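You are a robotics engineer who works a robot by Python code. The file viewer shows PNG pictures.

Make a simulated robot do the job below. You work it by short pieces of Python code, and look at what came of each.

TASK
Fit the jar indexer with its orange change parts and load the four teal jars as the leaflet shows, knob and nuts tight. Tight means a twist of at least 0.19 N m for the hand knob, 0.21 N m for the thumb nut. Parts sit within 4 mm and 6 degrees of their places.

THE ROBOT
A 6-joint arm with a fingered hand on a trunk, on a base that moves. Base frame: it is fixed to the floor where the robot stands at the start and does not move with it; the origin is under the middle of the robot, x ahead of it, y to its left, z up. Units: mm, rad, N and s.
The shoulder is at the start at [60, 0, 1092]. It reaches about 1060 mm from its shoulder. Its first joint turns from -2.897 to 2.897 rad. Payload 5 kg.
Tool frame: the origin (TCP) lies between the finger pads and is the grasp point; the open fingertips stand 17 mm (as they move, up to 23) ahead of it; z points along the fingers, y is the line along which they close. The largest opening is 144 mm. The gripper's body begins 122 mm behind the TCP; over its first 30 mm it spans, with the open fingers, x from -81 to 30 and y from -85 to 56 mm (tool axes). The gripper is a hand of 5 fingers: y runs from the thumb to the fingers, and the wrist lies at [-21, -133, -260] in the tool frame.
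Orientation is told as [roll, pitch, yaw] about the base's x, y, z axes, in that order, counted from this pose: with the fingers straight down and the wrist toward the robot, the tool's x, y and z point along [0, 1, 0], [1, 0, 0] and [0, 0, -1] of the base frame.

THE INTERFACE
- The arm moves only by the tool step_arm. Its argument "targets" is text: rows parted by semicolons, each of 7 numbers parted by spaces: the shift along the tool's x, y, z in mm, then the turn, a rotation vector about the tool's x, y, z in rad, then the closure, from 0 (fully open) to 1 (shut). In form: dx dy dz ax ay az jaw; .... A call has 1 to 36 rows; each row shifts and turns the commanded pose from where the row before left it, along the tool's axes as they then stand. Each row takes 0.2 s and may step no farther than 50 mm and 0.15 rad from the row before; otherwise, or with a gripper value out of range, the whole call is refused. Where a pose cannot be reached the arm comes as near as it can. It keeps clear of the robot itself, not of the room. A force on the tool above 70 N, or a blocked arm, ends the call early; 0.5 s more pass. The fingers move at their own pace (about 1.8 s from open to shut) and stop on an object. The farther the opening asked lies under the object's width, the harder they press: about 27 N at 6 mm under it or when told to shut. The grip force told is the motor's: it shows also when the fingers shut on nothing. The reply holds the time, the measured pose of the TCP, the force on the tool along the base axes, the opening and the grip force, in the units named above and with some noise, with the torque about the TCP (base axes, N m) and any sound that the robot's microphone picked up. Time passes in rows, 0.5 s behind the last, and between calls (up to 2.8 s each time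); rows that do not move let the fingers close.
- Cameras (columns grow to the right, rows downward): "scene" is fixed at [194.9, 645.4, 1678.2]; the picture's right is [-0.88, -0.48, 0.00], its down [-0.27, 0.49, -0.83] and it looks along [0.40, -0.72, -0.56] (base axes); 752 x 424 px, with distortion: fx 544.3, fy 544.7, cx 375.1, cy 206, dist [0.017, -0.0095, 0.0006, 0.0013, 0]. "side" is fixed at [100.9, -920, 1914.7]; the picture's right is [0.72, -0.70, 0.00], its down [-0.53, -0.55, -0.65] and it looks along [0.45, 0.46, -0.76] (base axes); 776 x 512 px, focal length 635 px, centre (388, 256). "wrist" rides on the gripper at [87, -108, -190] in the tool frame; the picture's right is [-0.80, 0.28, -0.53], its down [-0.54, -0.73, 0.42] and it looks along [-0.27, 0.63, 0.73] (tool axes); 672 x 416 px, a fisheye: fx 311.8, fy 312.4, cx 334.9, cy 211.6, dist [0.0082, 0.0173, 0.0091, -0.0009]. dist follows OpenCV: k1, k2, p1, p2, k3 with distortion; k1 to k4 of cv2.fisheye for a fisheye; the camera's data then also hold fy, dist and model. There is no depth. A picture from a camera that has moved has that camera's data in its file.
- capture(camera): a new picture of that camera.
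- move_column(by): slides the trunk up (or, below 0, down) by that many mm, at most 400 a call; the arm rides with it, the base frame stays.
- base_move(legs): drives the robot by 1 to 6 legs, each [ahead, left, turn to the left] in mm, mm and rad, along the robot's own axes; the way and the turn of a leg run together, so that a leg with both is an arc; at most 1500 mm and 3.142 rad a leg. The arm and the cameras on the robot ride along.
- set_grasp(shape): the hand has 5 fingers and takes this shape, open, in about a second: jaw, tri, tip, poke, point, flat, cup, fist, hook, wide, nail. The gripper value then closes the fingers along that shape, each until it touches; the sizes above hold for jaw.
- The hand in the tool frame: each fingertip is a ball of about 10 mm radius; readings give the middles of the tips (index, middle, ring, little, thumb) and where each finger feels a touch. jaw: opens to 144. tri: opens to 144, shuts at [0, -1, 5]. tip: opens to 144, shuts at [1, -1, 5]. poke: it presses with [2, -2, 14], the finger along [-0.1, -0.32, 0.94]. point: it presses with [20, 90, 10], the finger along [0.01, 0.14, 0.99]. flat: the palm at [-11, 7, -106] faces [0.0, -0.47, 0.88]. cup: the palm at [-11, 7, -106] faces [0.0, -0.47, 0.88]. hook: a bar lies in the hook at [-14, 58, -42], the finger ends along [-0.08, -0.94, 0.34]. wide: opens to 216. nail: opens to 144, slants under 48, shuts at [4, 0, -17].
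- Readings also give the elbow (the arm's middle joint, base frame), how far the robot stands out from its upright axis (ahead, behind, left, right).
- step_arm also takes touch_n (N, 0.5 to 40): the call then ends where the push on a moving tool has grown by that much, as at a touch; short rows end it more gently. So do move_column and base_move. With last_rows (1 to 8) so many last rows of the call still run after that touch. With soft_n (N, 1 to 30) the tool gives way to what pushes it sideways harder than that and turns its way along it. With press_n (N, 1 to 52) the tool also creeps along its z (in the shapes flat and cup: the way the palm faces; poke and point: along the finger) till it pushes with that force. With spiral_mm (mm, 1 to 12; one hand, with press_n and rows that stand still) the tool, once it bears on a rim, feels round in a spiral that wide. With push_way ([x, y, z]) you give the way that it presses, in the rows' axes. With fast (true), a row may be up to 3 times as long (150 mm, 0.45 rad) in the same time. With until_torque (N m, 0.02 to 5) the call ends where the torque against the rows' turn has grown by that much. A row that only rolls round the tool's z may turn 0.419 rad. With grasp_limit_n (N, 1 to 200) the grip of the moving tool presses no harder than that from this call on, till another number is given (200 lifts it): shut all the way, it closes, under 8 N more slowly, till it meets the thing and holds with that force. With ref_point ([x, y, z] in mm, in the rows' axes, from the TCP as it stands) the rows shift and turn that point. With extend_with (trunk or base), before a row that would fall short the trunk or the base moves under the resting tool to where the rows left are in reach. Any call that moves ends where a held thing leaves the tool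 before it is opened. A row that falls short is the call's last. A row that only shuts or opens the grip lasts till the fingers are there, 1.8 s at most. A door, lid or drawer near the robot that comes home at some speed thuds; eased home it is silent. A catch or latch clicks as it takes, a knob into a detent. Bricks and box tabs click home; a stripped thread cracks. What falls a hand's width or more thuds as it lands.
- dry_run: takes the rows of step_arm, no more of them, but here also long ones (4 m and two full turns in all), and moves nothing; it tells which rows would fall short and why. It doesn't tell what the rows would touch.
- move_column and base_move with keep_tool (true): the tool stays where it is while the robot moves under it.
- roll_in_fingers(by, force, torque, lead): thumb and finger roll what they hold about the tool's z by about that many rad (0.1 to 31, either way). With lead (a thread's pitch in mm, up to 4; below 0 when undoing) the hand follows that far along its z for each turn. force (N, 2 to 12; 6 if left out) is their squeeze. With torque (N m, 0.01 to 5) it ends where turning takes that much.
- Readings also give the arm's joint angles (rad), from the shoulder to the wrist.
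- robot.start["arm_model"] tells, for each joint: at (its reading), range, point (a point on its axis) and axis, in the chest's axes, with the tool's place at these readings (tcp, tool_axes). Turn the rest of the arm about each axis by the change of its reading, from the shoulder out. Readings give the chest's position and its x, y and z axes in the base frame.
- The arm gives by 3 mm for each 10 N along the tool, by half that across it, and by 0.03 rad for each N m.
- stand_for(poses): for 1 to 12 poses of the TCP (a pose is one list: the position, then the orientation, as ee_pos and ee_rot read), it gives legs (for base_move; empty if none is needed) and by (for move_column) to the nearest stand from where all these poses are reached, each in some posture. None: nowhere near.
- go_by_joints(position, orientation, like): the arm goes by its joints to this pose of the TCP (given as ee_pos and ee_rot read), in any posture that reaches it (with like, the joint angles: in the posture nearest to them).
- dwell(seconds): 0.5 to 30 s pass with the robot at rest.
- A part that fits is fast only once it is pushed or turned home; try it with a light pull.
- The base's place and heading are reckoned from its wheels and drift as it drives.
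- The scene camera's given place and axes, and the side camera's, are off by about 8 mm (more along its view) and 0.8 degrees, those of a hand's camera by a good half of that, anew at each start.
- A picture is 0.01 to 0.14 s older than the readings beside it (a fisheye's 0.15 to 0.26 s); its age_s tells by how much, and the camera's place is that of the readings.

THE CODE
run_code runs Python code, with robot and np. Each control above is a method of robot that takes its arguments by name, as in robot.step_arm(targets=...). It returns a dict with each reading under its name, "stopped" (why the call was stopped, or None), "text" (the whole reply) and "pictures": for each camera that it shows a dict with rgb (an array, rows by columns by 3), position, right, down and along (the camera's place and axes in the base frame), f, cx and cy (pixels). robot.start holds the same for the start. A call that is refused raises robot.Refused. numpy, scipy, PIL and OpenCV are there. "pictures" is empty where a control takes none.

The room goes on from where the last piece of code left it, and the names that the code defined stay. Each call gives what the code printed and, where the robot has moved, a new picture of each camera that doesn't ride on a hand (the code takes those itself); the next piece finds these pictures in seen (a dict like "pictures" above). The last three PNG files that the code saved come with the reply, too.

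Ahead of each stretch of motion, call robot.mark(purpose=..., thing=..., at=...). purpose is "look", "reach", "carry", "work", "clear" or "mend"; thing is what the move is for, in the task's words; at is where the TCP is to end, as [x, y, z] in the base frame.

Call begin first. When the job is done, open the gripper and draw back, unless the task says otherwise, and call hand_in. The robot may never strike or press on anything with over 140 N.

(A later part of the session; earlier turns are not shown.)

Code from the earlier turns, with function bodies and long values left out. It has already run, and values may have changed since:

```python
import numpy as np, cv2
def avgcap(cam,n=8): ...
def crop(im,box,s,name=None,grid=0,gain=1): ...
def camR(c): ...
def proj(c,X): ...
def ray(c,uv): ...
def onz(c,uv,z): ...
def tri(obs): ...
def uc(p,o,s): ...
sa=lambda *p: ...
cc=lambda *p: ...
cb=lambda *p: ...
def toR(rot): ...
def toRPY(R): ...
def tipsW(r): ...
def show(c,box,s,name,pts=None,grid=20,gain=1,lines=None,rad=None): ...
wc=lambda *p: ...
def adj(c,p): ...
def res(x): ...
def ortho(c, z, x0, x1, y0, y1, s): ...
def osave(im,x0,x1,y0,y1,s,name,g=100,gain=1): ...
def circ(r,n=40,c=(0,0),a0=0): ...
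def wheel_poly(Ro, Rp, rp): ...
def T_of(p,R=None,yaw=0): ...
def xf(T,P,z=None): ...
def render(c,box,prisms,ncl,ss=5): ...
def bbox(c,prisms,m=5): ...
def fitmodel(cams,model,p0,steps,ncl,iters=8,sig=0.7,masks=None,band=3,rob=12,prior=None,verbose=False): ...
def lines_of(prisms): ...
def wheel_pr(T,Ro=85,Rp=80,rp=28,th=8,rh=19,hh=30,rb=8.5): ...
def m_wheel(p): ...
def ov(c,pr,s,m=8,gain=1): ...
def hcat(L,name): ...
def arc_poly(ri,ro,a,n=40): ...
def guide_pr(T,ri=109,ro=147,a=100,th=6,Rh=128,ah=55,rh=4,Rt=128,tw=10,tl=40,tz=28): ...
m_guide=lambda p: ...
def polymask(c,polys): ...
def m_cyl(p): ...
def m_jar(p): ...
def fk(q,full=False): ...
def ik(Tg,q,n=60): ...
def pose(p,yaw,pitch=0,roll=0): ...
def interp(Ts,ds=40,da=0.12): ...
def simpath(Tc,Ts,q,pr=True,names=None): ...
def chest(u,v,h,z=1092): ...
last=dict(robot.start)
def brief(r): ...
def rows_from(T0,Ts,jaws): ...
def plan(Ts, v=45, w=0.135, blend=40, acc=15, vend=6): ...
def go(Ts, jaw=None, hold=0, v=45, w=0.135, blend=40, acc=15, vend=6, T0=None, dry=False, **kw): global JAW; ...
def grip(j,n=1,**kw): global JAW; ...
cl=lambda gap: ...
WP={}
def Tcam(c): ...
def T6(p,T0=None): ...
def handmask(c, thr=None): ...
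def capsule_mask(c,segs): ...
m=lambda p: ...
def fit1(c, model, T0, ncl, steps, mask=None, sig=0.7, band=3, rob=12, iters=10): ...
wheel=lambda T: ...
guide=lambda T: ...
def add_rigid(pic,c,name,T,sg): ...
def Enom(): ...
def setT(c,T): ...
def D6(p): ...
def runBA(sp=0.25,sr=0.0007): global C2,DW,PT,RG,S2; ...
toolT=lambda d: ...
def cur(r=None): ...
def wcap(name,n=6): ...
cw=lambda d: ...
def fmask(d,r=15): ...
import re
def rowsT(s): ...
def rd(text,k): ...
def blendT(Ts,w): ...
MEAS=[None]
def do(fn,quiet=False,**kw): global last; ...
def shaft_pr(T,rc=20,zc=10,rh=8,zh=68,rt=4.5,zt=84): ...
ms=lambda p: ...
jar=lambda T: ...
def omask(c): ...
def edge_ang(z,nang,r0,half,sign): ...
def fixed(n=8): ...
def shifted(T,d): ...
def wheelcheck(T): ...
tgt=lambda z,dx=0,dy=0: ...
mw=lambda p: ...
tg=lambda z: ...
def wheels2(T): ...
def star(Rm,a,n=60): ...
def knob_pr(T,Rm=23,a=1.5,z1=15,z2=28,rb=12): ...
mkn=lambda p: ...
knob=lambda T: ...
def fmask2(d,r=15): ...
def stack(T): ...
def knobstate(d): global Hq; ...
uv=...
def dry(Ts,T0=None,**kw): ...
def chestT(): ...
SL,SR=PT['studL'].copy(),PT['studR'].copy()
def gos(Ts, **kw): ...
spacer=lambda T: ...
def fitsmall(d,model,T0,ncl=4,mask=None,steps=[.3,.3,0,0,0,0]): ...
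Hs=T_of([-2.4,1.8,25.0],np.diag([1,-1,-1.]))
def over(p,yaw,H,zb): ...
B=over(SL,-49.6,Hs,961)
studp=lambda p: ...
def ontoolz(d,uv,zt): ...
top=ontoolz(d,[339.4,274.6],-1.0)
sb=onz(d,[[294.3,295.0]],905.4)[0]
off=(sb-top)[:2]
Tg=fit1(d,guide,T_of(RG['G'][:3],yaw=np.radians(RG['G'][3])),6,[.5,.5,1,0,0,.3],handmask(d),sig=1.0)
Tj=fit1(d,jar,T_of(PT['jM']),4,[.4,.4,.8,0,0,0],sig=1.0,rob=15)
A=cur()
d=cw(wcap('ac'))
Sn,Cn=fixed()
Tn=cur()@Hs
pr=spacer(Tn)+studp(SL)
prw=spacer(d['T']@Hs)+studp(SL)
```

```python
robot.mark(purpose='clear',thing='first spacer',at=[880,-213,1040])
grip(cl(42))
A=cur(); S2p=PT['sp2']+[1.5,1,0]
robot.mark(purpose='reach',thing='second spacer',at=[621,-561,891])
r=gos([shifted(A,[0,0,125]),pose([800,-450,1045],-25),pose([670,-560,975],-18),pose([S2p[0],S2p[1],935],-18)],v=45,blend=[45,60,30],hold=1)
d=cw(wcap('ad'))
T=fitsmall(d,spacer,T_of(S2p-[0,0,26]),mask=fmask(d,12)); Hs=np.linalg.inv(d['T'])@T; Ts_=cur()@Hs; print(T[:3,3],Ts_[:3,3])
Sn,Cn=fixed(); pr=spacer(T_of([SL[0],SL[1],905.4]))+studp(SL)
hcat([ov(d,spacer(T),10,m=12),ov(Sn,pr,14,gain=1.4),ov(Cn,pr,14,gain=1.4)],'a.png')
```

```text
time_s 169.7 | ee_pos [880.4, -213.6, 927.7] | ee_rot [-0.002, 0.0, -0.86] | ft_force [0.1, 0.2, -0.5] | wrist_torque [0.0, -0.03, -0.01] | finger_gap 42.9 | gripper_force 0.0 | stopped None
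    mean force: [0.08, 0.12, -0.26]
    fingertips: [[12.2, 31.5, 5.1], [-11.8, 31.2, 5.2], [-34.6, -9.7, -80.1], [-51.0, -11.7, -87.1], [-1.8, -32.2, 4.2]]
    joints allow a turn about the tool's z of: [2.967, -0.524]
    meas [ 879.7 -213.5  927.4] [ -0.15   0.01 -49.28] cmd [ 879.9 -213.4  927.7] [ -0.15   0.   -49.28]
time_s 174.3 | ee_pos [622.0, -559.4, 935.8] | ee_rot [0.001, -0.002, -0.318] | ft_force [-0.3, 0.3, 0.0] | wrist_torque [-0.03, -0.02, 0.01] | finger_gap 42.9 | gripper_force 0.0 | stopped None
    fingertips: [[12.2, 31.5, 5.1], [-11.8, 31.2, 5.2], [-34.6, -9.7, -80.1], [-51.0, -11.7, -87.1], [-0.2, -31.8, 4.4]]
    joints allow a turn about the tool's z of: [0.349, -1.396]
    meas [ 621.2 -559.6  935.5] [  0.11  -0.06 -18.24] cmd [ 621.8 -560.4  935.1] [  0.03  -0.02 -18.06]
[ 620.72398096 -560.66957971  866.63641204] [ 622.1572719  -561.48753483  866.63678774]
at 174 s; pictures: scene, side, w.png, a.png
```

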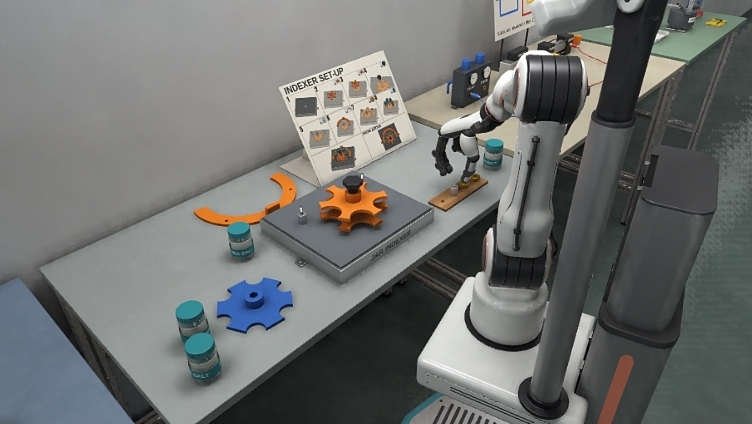

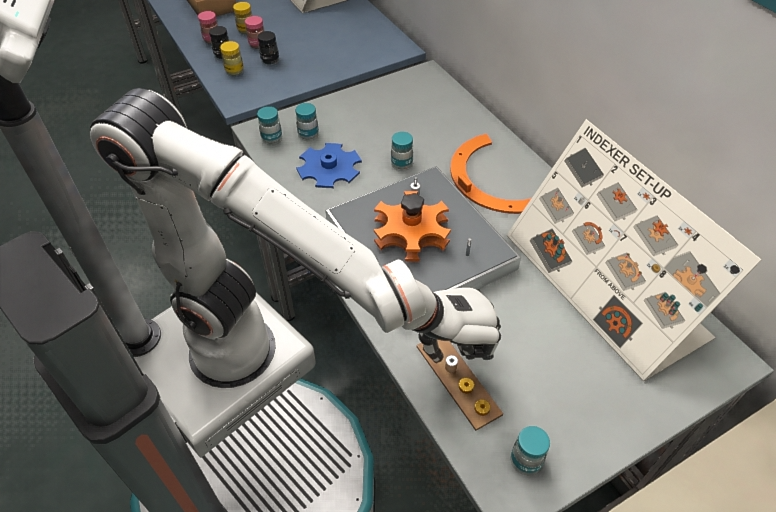

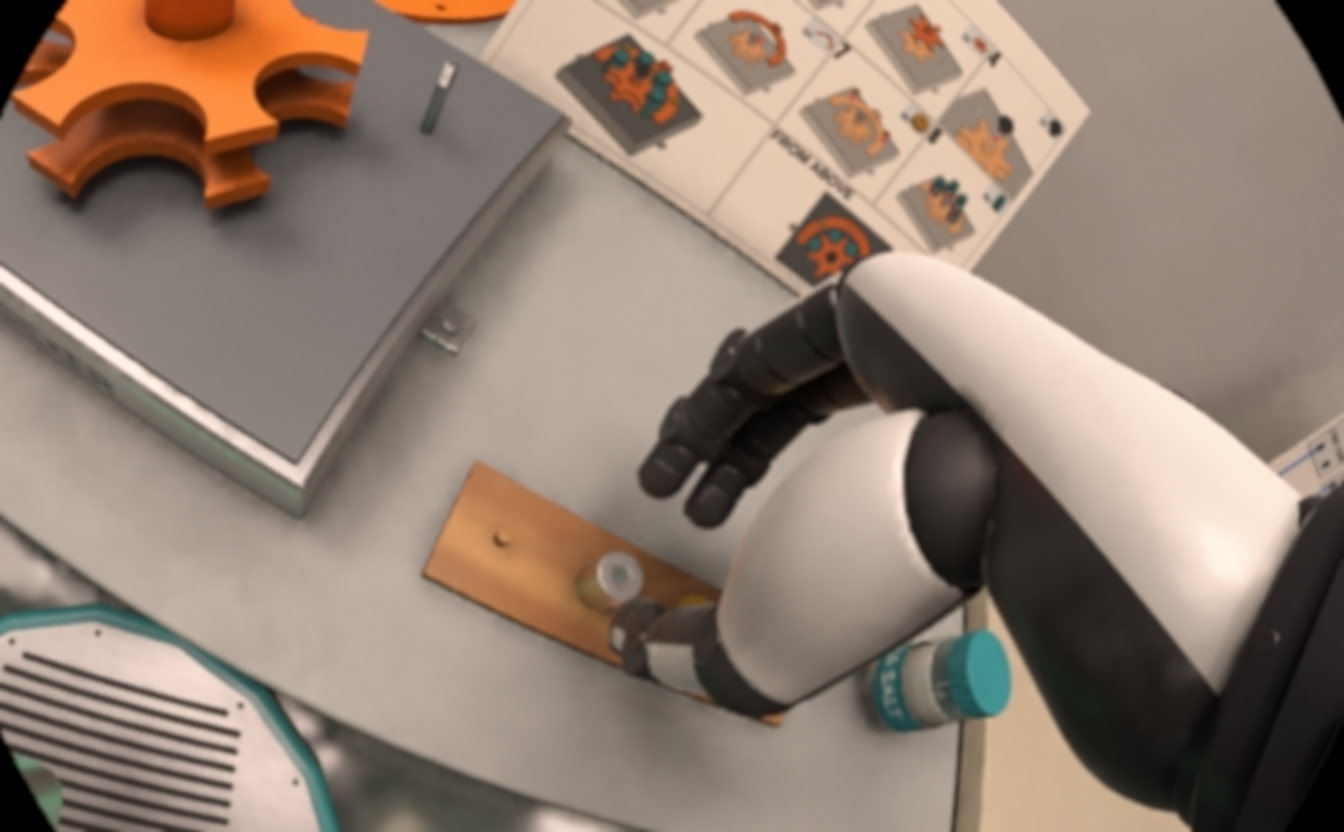

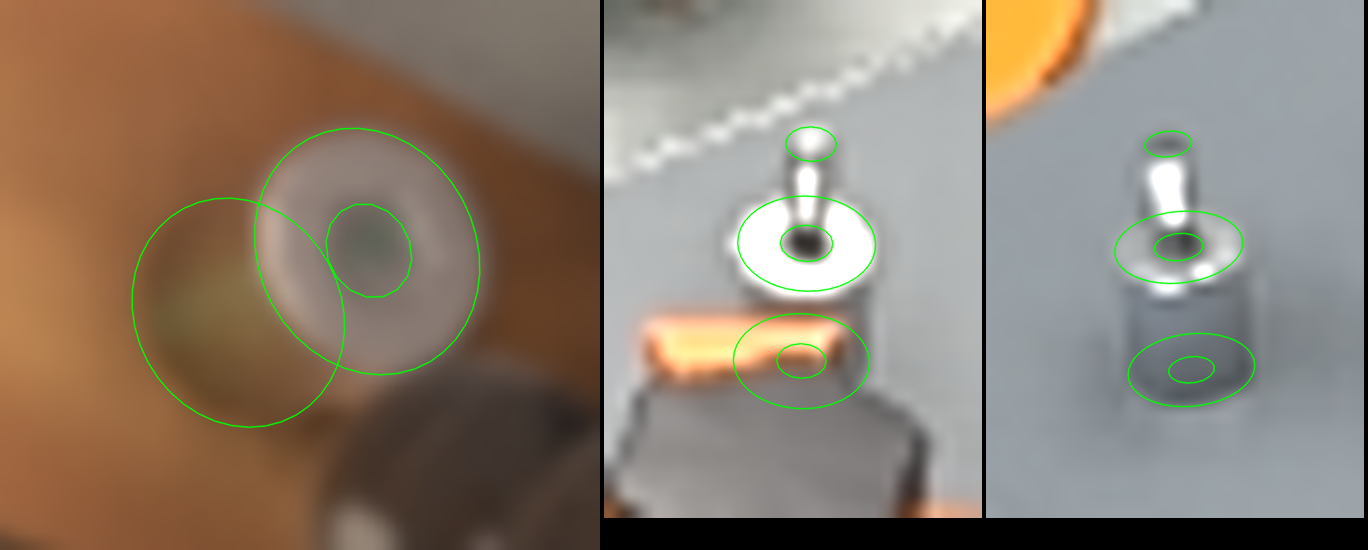

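```python
c0=(T[:3,3]+Ts_[:3,3])/2
B=pose([c0[0],c0[1],891],-18)@T_of([0.6,-1.2,0])
go([B],v=20,acc=10,vend=4,hold=1)
d=cw(wcap('ae'))
T=fitsmall(d,spacer,T,mask=fmask(d,12)); Hs=np.linalg.inv(d['T'])@T; print('in tool',Hs[:3,3])
def tcirc():
    t=re.search(r'touch: (.*)',last['text']); 
    P=np.array([p for p in eval(t.group(1).replace(', -,',', None,').replace(', -,',', None,').replace('[-,','[None,').replace(', -]',', None]')) if p is not None])
    if len(P)<3: return P.mean(0),None
    s=np.linalg.solve(np.c_[2*P[:3,:2],np.ones(3)],(P[:3,:2]**2).sum(1)); return np.r_[s[:2],P[:,2].mean()],np.sqrt(s[2]+s[0]**2+s[1]**2)
if np.abs(Hs[:2,3]-[-.6,1.2]).max()<2.5:
    grip(1,2); cc_,rr_=tcirc(); print(cc_,rr_)
    if rr_ and 9<rr_<13:
        robot.mark(purpose='carry',thing='second spacer',at=[826,-419,929])
        Hs=T_of([cc_[0],cc_[1],24.5],np.diag([1,-1,-1.]))
        A=cur(); B=over(SR,20.4,Hs,961)
        r=gos([shifted(A,[0,0,60]),pose([760,-480,1010],10),shifted(B,[-4,-4,22]),B],v=40,acc=10,vend=4,blend=[30,50,14],hold=1)
        d=cw(wcap('af')); Sn,Cn=fixed()
        Tn=cur()@Hs; pr=spacer(Tn)+studp(SR); prw=spacer(d['T']@Hs)+studp(SR)
        hcat([ov(d,prw,10,m=10,gain=1.6),crop(d['rgb'],bbox(d,prw,10),10,None,5,gain=1.6)],'a.png')
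        hcat([ov(Sn,pr,14,gain=1.4),crop(Sn['rgb'],bbox(Sn,pr,8),14,None,5,gain=1.4),ov(Cn,pr,14,gain=1.4),crop(Cn['rgb'],bbox(Cn,pr,8),14,None,5,gain=1.4)],'b.png')
```

```text
time_s 175.5 | ee_pos [619.1, -559.3, 890.6] | ee_rot [0.003, -0.002, -0.318] | ft_force [-0.3, -0.3, 0.8] | wrist_torque [0.02, 0.02, -0.01] | finger_gap 42.9 | gripper_force 0.0 | stopped None
    fingertips: [[12.2, 31.5, 5.1], [-11.8, 31.2, 5.2], [-34.6, -9.7, -80.1], [-51.0, -11.7, -87.1], [-0.2, -31.8, 4.4]]
    joints allow a turn about the tool's z of: [0.349, -1.396]
    meas [ 619.  -559.2  890.2] [  0.14  -0.11 -18.24] cmd [ 620.1 -559.9  890.8] [  0.04  -0.03 -18.06]
in tool [-2.0380249   1.49799563 23.41025351]
time_s 178.0 | ee_pos [618.9, -559.1, 890.8] | ee_rot [0.001, -0.002, -0.318] | ft_force [0.5, 0.3, -0.2] | wrist_torque [-0.02, 0.0, 0.0] | finger_gap 14.2 | gripper_force 8.1 | stopped None
    mean force: [0.3, 0.01, 0.09]
    fingertips: [[11.6, 15.8, 5.5], [-11.8, 17.7, 6.0], [-35.0, -8.9, -89.1], [-51.4, -10.1, -97.3], [0.1, -16.2, 3.4]]
    touch: [[4.6, 11.0, 5.3], [-8.6, 10.6, 5.3], -, -, [-2.9, -8.6, 4.3]]
    joints allow a turn about the tool's z of: [0.349, -1.396]
    meas [ 618.8 -559.   890.4] [  0.06  -0.11 -18.25] cmd [ 619.8 -559.7  890.7] [  0.04  -0.05 -18.11]
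[-1.73911309  2.19073205  4.96666667] 10.852997585999677
time_s 181.1 | ee_pos [824.8, -418.7, 986.4] | ee_rot [-0.002, 0.005, 0.355] | ft_force [-0.7, 1.0, -1.0] | wrist_torque [0.0, 0.0, -0.02] | finger_gap 12.3 | gripper_force 8.5 | stopped None
    fingertips: [[12.3, 14.4, 4.4], [-12.7, 17.8, 6.8], [-35.8, -5.7, -92.7], [-53.3, -8.2, -99.8], [-0.1, -16.1, 3.5]]
    touch: [[5.1, 9.4, 4.8], [-9.8, 10.6, 5.7], -, -, [-2.7, -7.9, 4.0]]
    joints allow a turn about the tool's z of: [0.698, -1.222]
    meas [ 824.2 -419.1  985.7] [-0.18  0.24 20.4 ] cmd [ 823.8 -418.4  985.5] [-0.04  0.06 20.4 ]
at 181 s; pictures: scene, side, w.png, a.png, b.png
```

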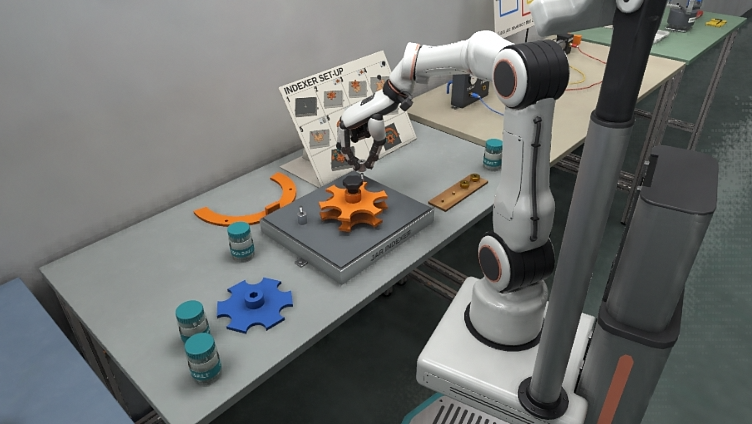

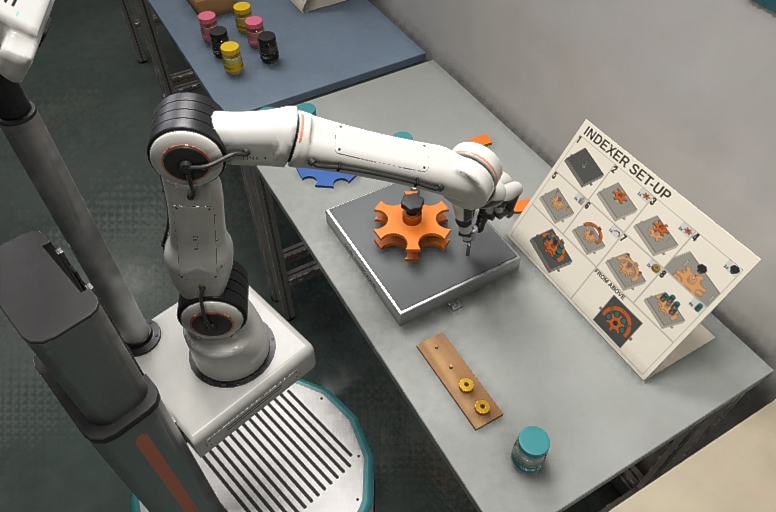

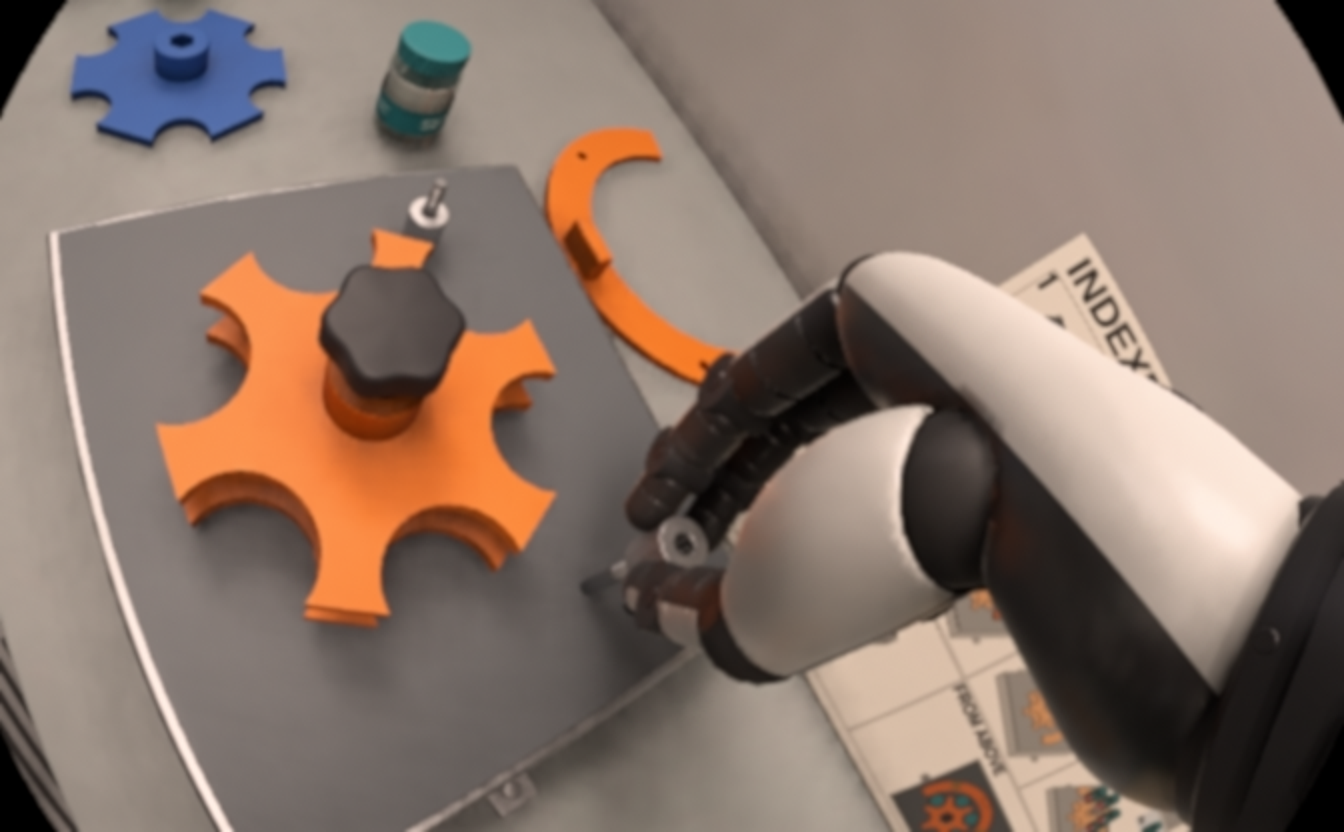

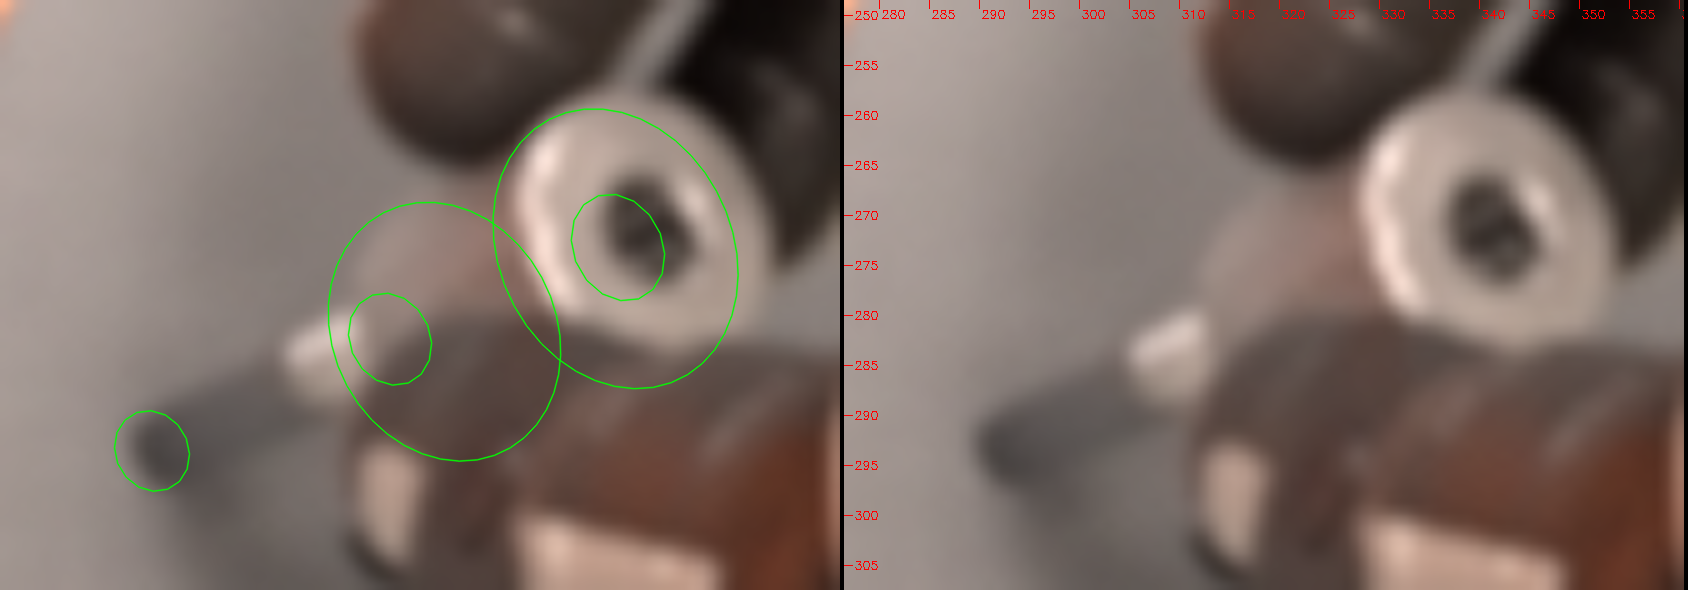

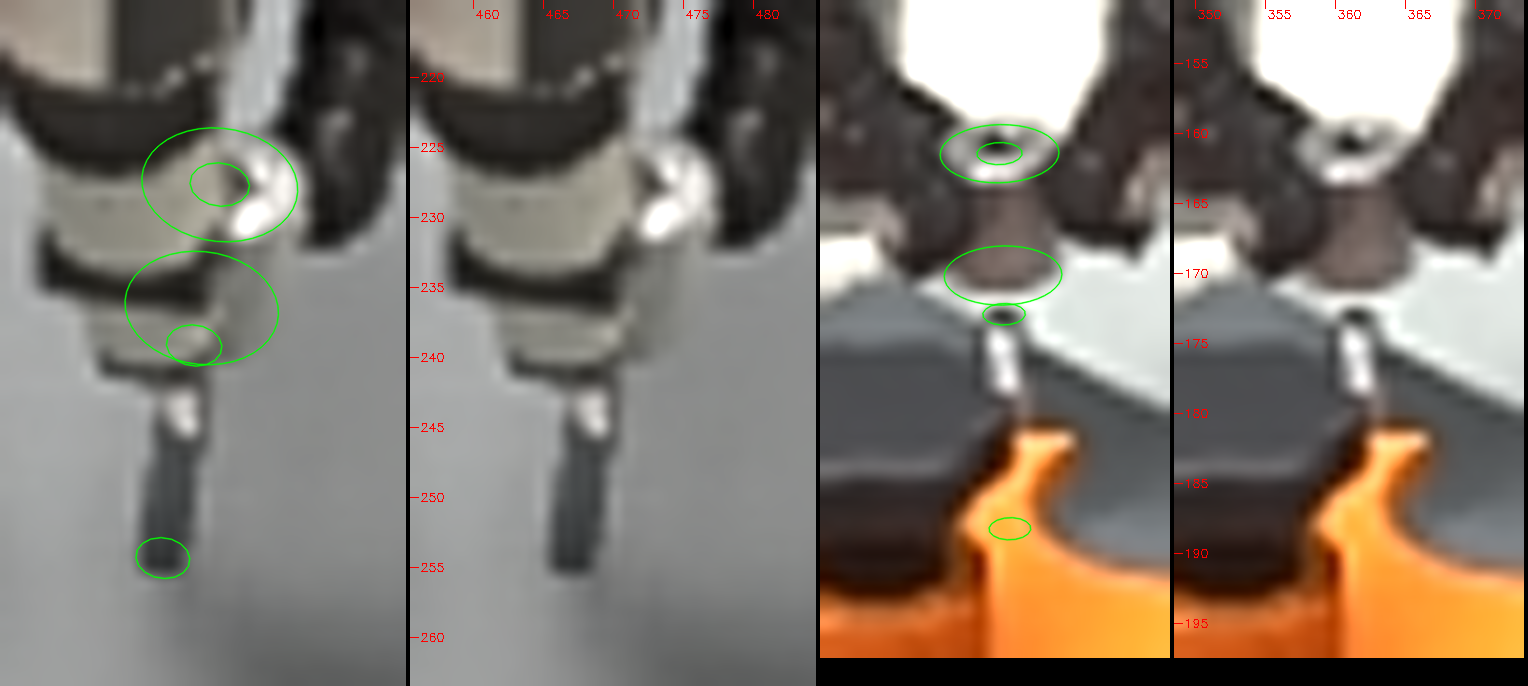

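```python
sb=onz(d,[[293.0,293.2]],905.4)[0]
for zt in(-1,-2.5): print(zt,(sb-ontoolz(d,[341.4,271.5],zt))[:2])
X,e=tri([(S2,np.array([471.9,227.5])),(C2,np.array([361.1,160.8]))]); print(SR-X,e)
off=((sb-ontoolz(d,[341.4,271.5],-2.5))[:2]+(SR-X)[:2])/2; print(off)
if np.abs(off).max()<2:
    A=cur()
    r=go([shifted(A,[*off,-3]),shifted(A,[*off,-61])],v=5,acc=2,vend=3,blend=1,touch_n=3.5)
    print('bottom z',MEAS[0][2,3]-23.5)
    d=cw(wcap('ag')); Sn,Cn=fixed(); Tn=cur()@Hs; pr=spacer(Tn)+studp(SR); prw=spacer(d['T']@Hs)+studp(SR)
    hcat([ov(d,prw,10,m=14,gain=1.6),ov(Sn,pr,14,gain=1.4),ov(Cn,pr,14,gain=1.4)],'a.png')
```

```text
-1 [-2.29621263  1.68425253]
-2.5 [-1.19658111  1.31309463]
[ -1.14750412   1.3538505  -35.07586461] [array([ 0.1, -0.1]), array([0.1, 0.1])]
[-1.17204261  1.33347257]
time_s 184.6 | ee_pos [822.7, -416.9, 927.0] | ee_rot [-0.004, 0.003, 0.355] | ft_force [-0.3, -0.4, 1.3] | wrist_torque [0.02, 0.01, 0.01] | finger_gap 14.1 | gripper_force 9.9 | stopped stopped in row 14: the force on the tool changed by as much as was asked; the commanded pose now lies on the row's line, as far along as the tool got
    fingertips: [[12.3, 14.4, 4.4], [-13.0, 18.6, 6.5], [-35.8, -5.7, -92.7], [-53.3, -8.2, -99.8], [-0.1, -16.1, 3.5]]
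    touch: [[5.2, 10.2, 4.9], [-8.8, 10.6, 5.4], -, -, [-2.0, -8.1, 3.6]]
    joints allow a turn about the tool's z of: [0.524, -1.222]
    stopped in row 14: the force on the tool changed by as much as was asked; the commanded pose now lies on the row's line, as far along as the tool got
    meas [ 823.  -416.8  927.2] [-0.18  0.14 20.42] cmd [ 823.  -416.8  927.2] [-0.18  0.14 20.42]
bottom z 903.6970674805502
at 185 s; pictures: scene, side, w.png, a.png
```

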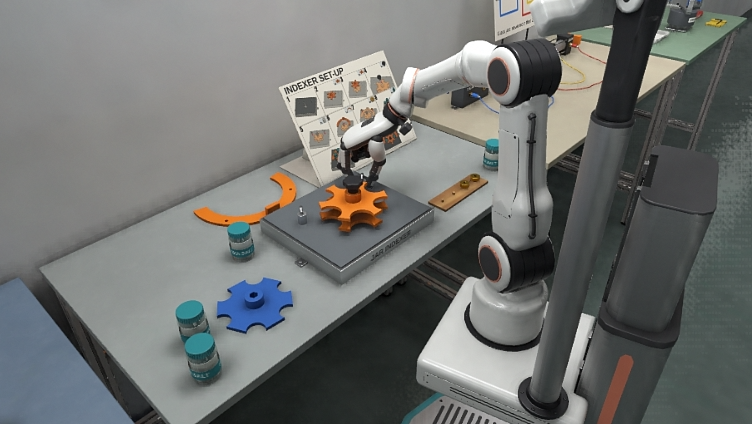

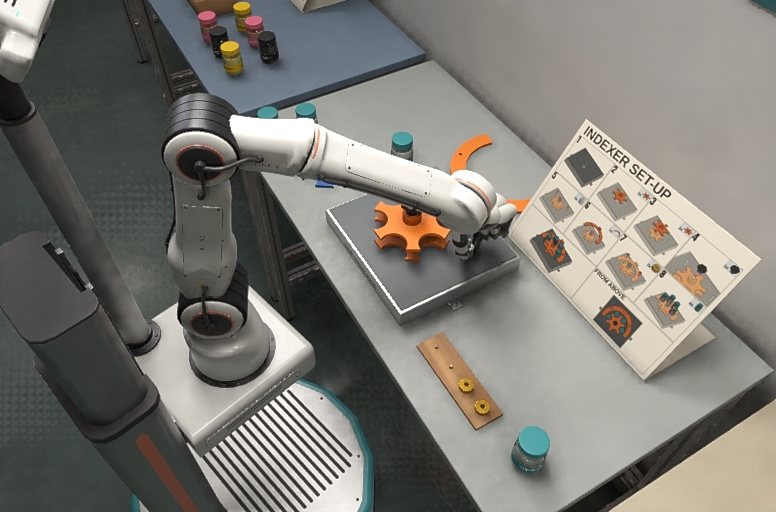

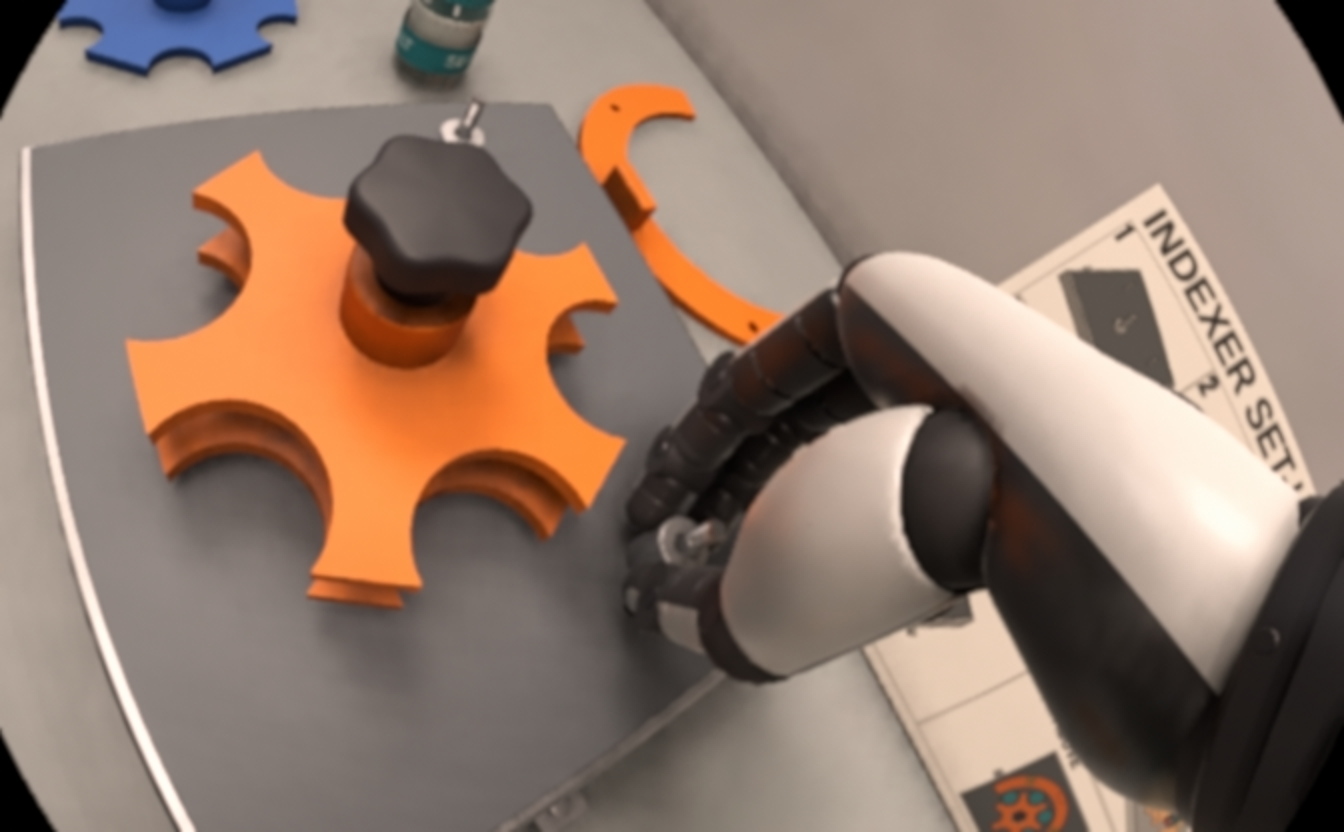

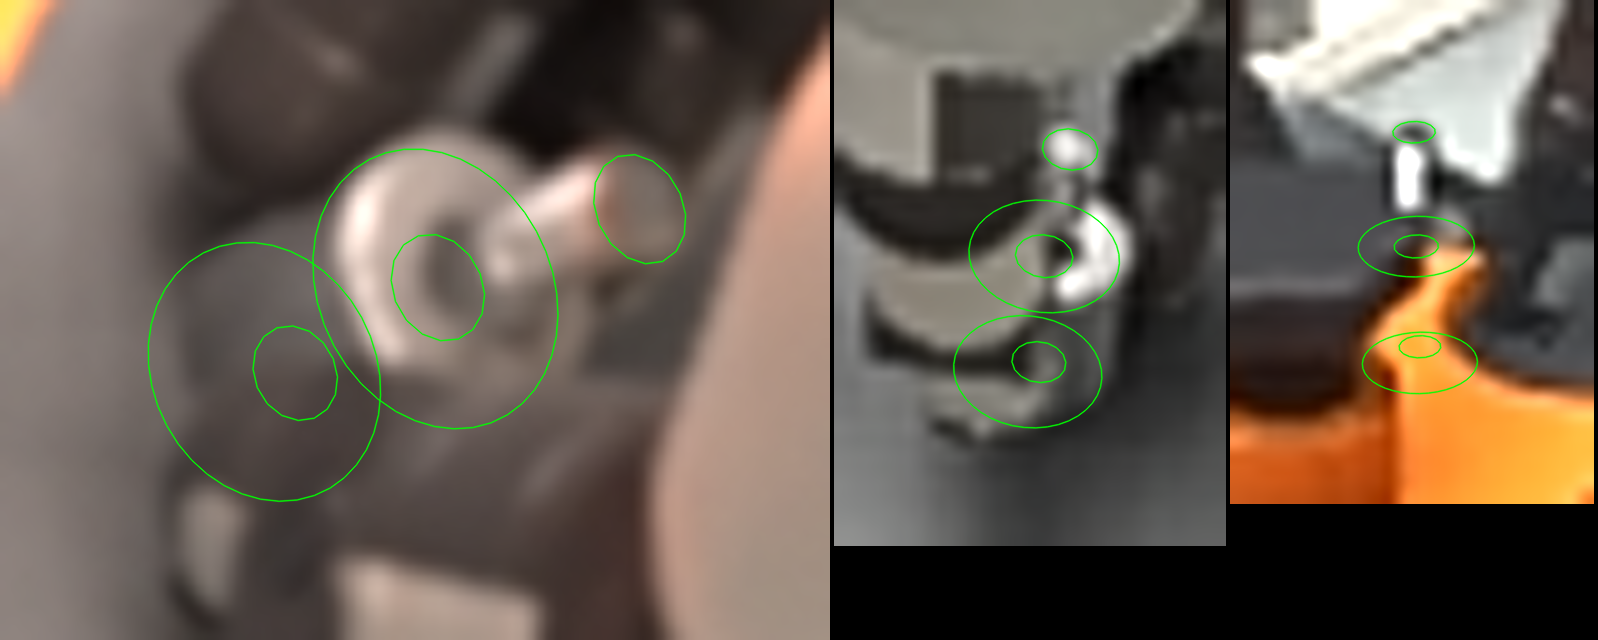

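```python
def toolplane(c,Tt,x0=0,yr=(-90,90),zr=(-110,30),s=5):
    ys=np.arange(yr[0],yr[1],1/s); zs=np.arange(zr[0],zr[1],1/s); Zg,Yg=np.meshgrid(zs,ys,indexing='ij')
    uv=proj(c,xf(Tt,np.stack([np.full(Yg.size,x0),Yg.ravel(),Zg.ravel()],1))).reshape(*Yg.shape,2).astype(np.float32)
    im=np.clip(cv2.remap(np.asarray(c['rgb'],np.float32),uv[...,0],uv[...,1],cv2.INTER_CUBIC)*1.5,0,255).astype(np.uint8).copy()
    for y in range(yr[0],yr[1],10):
        for z in range(zr[0],zr[1],10): cv2.circle(im,((y-yr[0])*s,(z-zr[0])*s),1,(0,255,0),-1)
        cv2.putText(im,str(y),((y-yr[0])*s-8,12),0,.4,(255,0,0),1)
    for z in range(zr[0],zr[1],10): cv2.putText(im,str(z),(2,(z-zr[0])*s+4),0,.4,(255,0,0),1)
    return im
Cn=fixed(12)[1]
hcat([toolplane(Cn,cur())],'a.png')
Tg=T_of(RG['G'][:3],yaw=np.radians(RG['G'][3])); TABc=xf(Tg,[132.7,0,0])[0]; Ug=-Tg[:3,0]; print(TABc,Ug)
for k in('ab','w','x','y'):
    d=cw(WP[k])
    if k=='ab': uv=[[460/2-.25,419/2-.25],[660/2-.25,422/2-.25]]
    elif k=='w': uv=[[120/2-.25,765/2-.25],[401/2-.25,269/2-.25]]
    elif k=='x': uv=[[129/2-.25,824/2-.25],[382/2-.25,244/2-.25]]
    else: continue
    Q=onz(d,uv,903); print(k,Q.round(1),((Q-TABc)@Ug).round(1))
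d=cw(WP['x']); b=(940,1040,-310,-200,8); osave(ortho(d,903,*b),*b,'b.png',g=10)
print(TABc-38.8*Ug)
```

```text
[1004.36319338 -256.84829372  861.31957974] [ 0.96422797 -0.26507436 -0.        ]
ab [[ 978.6 -186.2  903. ]
 [ 951.4 -303.   903. ]] [-43.5 -38.9]
w [[ 982.7 -184.5  903. ]
 [ 902.5 -498.4  903. ]] [-40.1 -34.2]
x [[ 981.3 -185.3  903. ]
 [ 902.3 -495.   903. ]] [-41.2 -35.3]
[ 966.95114807 -246.56340844  861.31957974]
at 185 s; pictures: a.png, b.png
```

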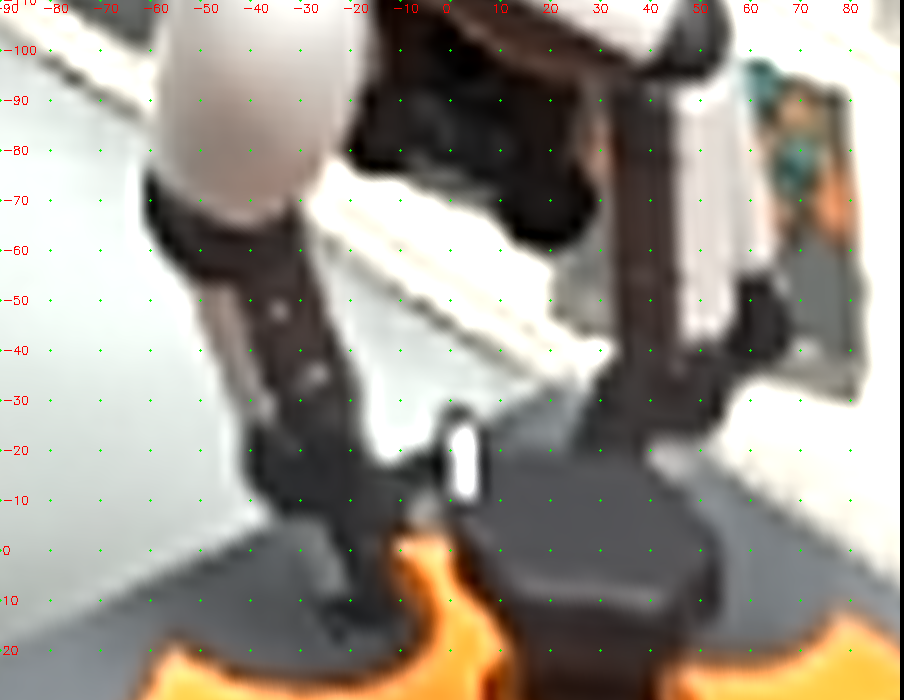

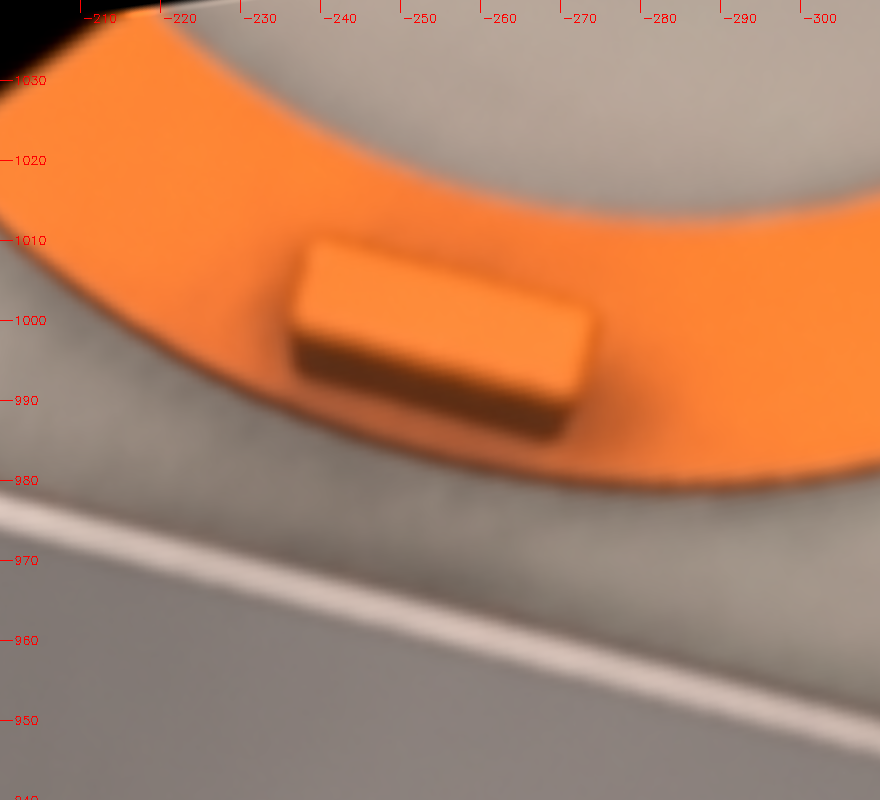

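```python
robot.mark(purpose='clear',thing='second spacer',at=[823,-417,990])
grip(cl(42),grasp_limit_n=200)
YG=np.degrees(np.arctan2(Ug[1],Ug[0]))
robot.mark(purpose='reach',thing='orange guide',at=[1013,-259,889])
A=cur(); B=pose(TABc+8*Ug+[0,0,925-TABc[2]],YG)
r=gos([shifted(A,[0,0,70]),shifted(B,[-12,-12,62]),B],jaw=[cl(42),cl(30),cl(28)],v=40,blend=[28,30],hold=1)
d=cw(wcap('ah'))
Tq=fit1(d,guide,Tg,6,[.5,.5,1,0,0,.3],fmask(d),sig=1.0); Hg=np.linalg.inv(d['T'])@Tq
print(Tq[:3,3]-Tg[:3,3],'tab in tool',xf(Hg,[132.7,0,31]),'x axis',Hg[:3,0])
Sn,Cn=fixed(); pr=spacer(T_of([SR[0],SR[1],905.4]))+studp(SR)
hcat([ov(d,guide(Tq),3)],'a.png')
```

```text
time_s 186.3 | ee_pos [821.6, -416.9, 927.0] | ee_rot [-0.004, 0.005, 0.355] | ft_force [0.3, -0.1, 1.4] | wrist_torque [-0.01, 0.02, 0.01] | finger_gap 42.0 | gripper_force 0.1 | stopped None
    mean force: [0.0, 0.0, 0.38]
    fingertips: [[12.1, 31.7, 5.9], [-12.3, 30.8, 6.0], [-35.7, -10.4, -80.4], [-50.8, -11.7, -89.1], [0.0, -31.1, 3.9]]
    joints allow a turn about the tool's z of: [0.524, -1.222]
    meas [ 821.9 -416.7  926.7] [-0.16  0.26 20.4 ] cmd [ 822.7 -416.8  927.1] [-0.17  0.17 20.41]
time_s 189.9 | ee_pos [1012.2, -260.8, 924.9] | ee_rot [0.004, -0.001, -0.268] | ft_force [0.4, -0.2, -0.1] | wrist_torque [-0.04, 0.02, 0.0] | finger_gap 28.5 | gripper_force 0.1 | stopped None
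    fingertips: [[11.6, 24.0, 5.8], [-12.5, 25.7, 6.0], [-36.0, -9.7, -79.3], [-50.4, -12.0, -88.1], [-0.4, -24.5, 4.4]]
    joints allow a turn about the tool's z of: [2.094, 0.0]
    meas [1011.4 -260.2  926.2] [  0.22  -0.1  -15.37] cmd [1011.9 -259.3  925.3] [  0.05  -0.03 -15.37]
[0.5857005  0.65415887 1.59706588] tab in tool [[ 1.79525281 -6.51916724 33.61473804]] x axis [ 0.0011895  -0.99999585 -0.00262225]
at 190 s; pictures: scene, side, w.png, a.png
```

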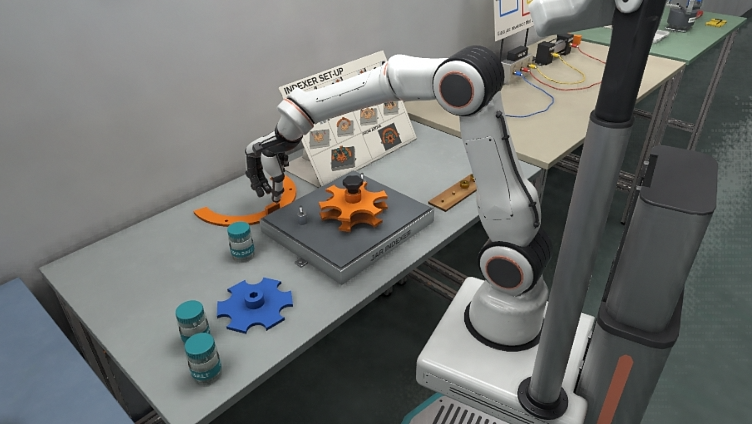

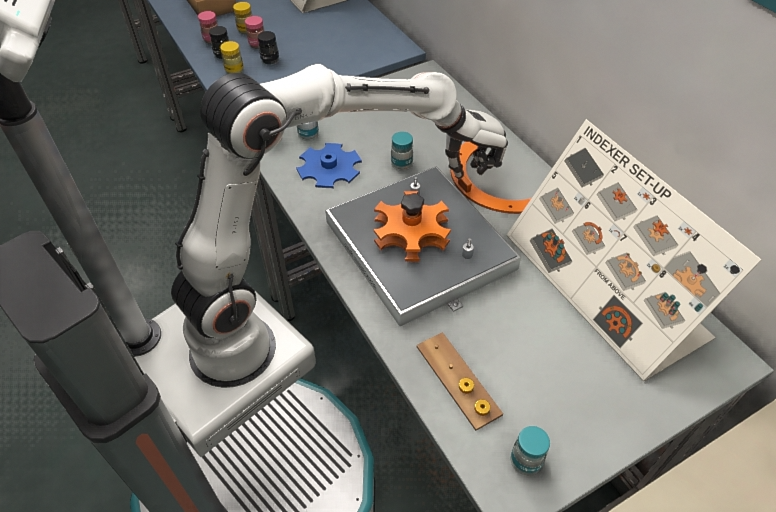

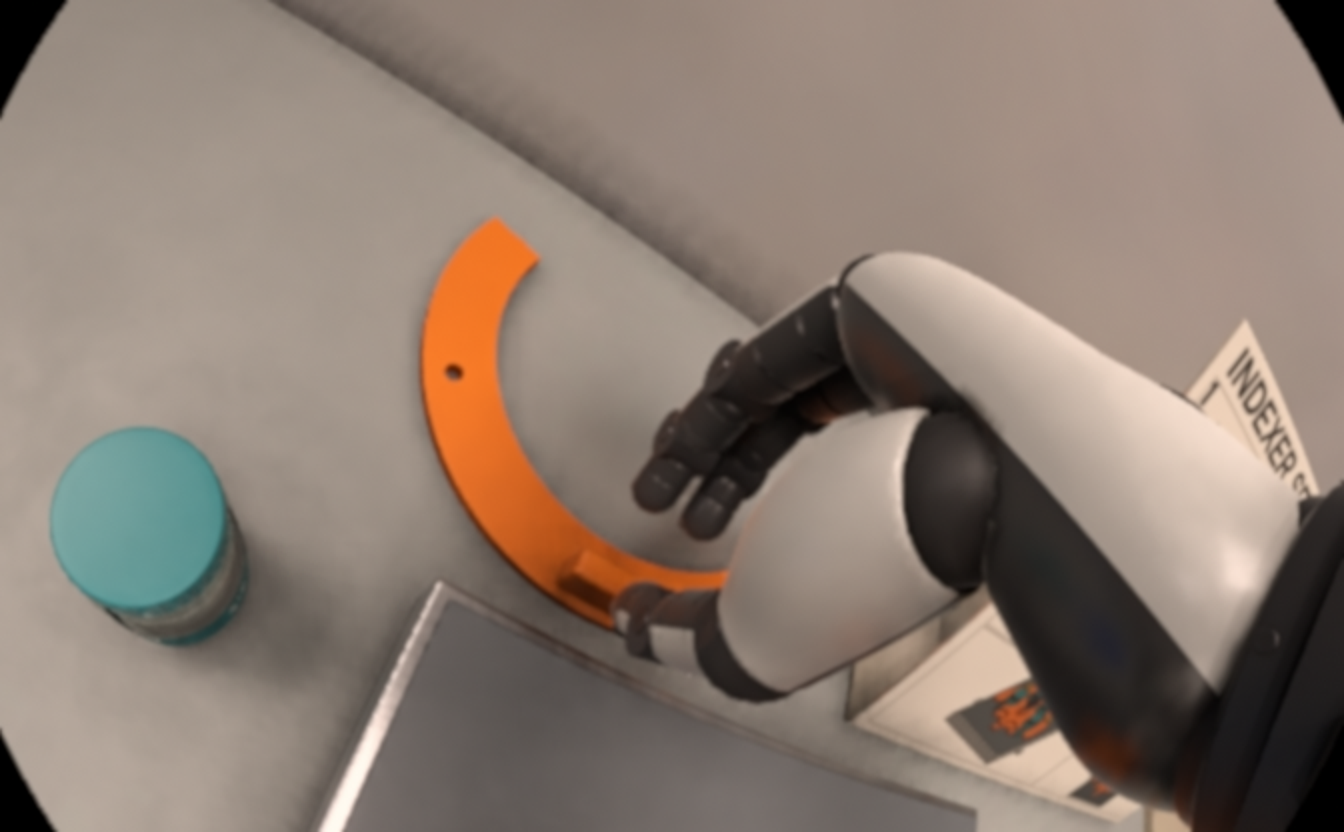

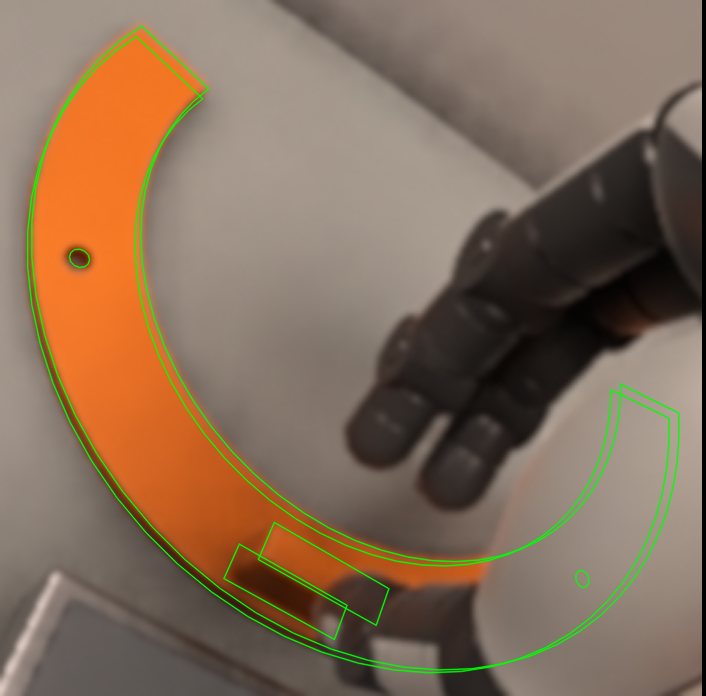

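```python
A=cur(); B=A@T_of([1.6,0.9,33.0])
r=go([A@T_of([1.6,0.9,8]),B],v=5,acc=3,vend=3,blend=2,touch_n=4)
d=cw(wcap('ai'))
Tq=fit1(d,guide,Tq,6,[.5,.5,1,0,0,.3],fmask(d),sig=1.0); Hg=np.linalg.inv(d['T'])@Tq
print(Tq[:3,3]-Tg[:3,3],'tab in tool',xf(Hg,[132.7,0,31]),'x axis',Hg[:3,0])
hcat([ov(d,guide(Tq),3)],'a.png')
```

```text
time_s 191.8 | ee_pos [1012.7, -257.5, 892.7] | ee_rot [0.002, -0.001, -0.268] | ft_force [0.6, 0.3, 1.0] | wrist_torque [-0.01, 0.04, -0.01] | finger_gap 28.5 | gripper_force 0.1 | stopped None
    fingertips: [[11.6, 24.0, 5.8], [-12.5, 25.7, 6.0], [-36.0, -9.7, -79.3], [-50.4, -12.0, -88.1], [-0.4, -24.5, 4.4]]
    touch: [-, -, -, -, [-0.6, -38.9, -6.6]]
    joints allow a turn about the tool's z of: [2.094, 0.0]
    meas [1012.4 -257.6  892.6] [  0.08  -0.06 -15.37] cmd [1013.  -257.9  892.4] [  0.06  -0.04 -15.37]
[ 0.75971874 -0.21704488 -3.59281909] tab in tool [[-0.46683595 -6.85193112  3.80920478]] x axis [ 0.00581838 -0.9999823  -0.00124601]
at 192 s; pictures: scene, side, w.png, a.png
```

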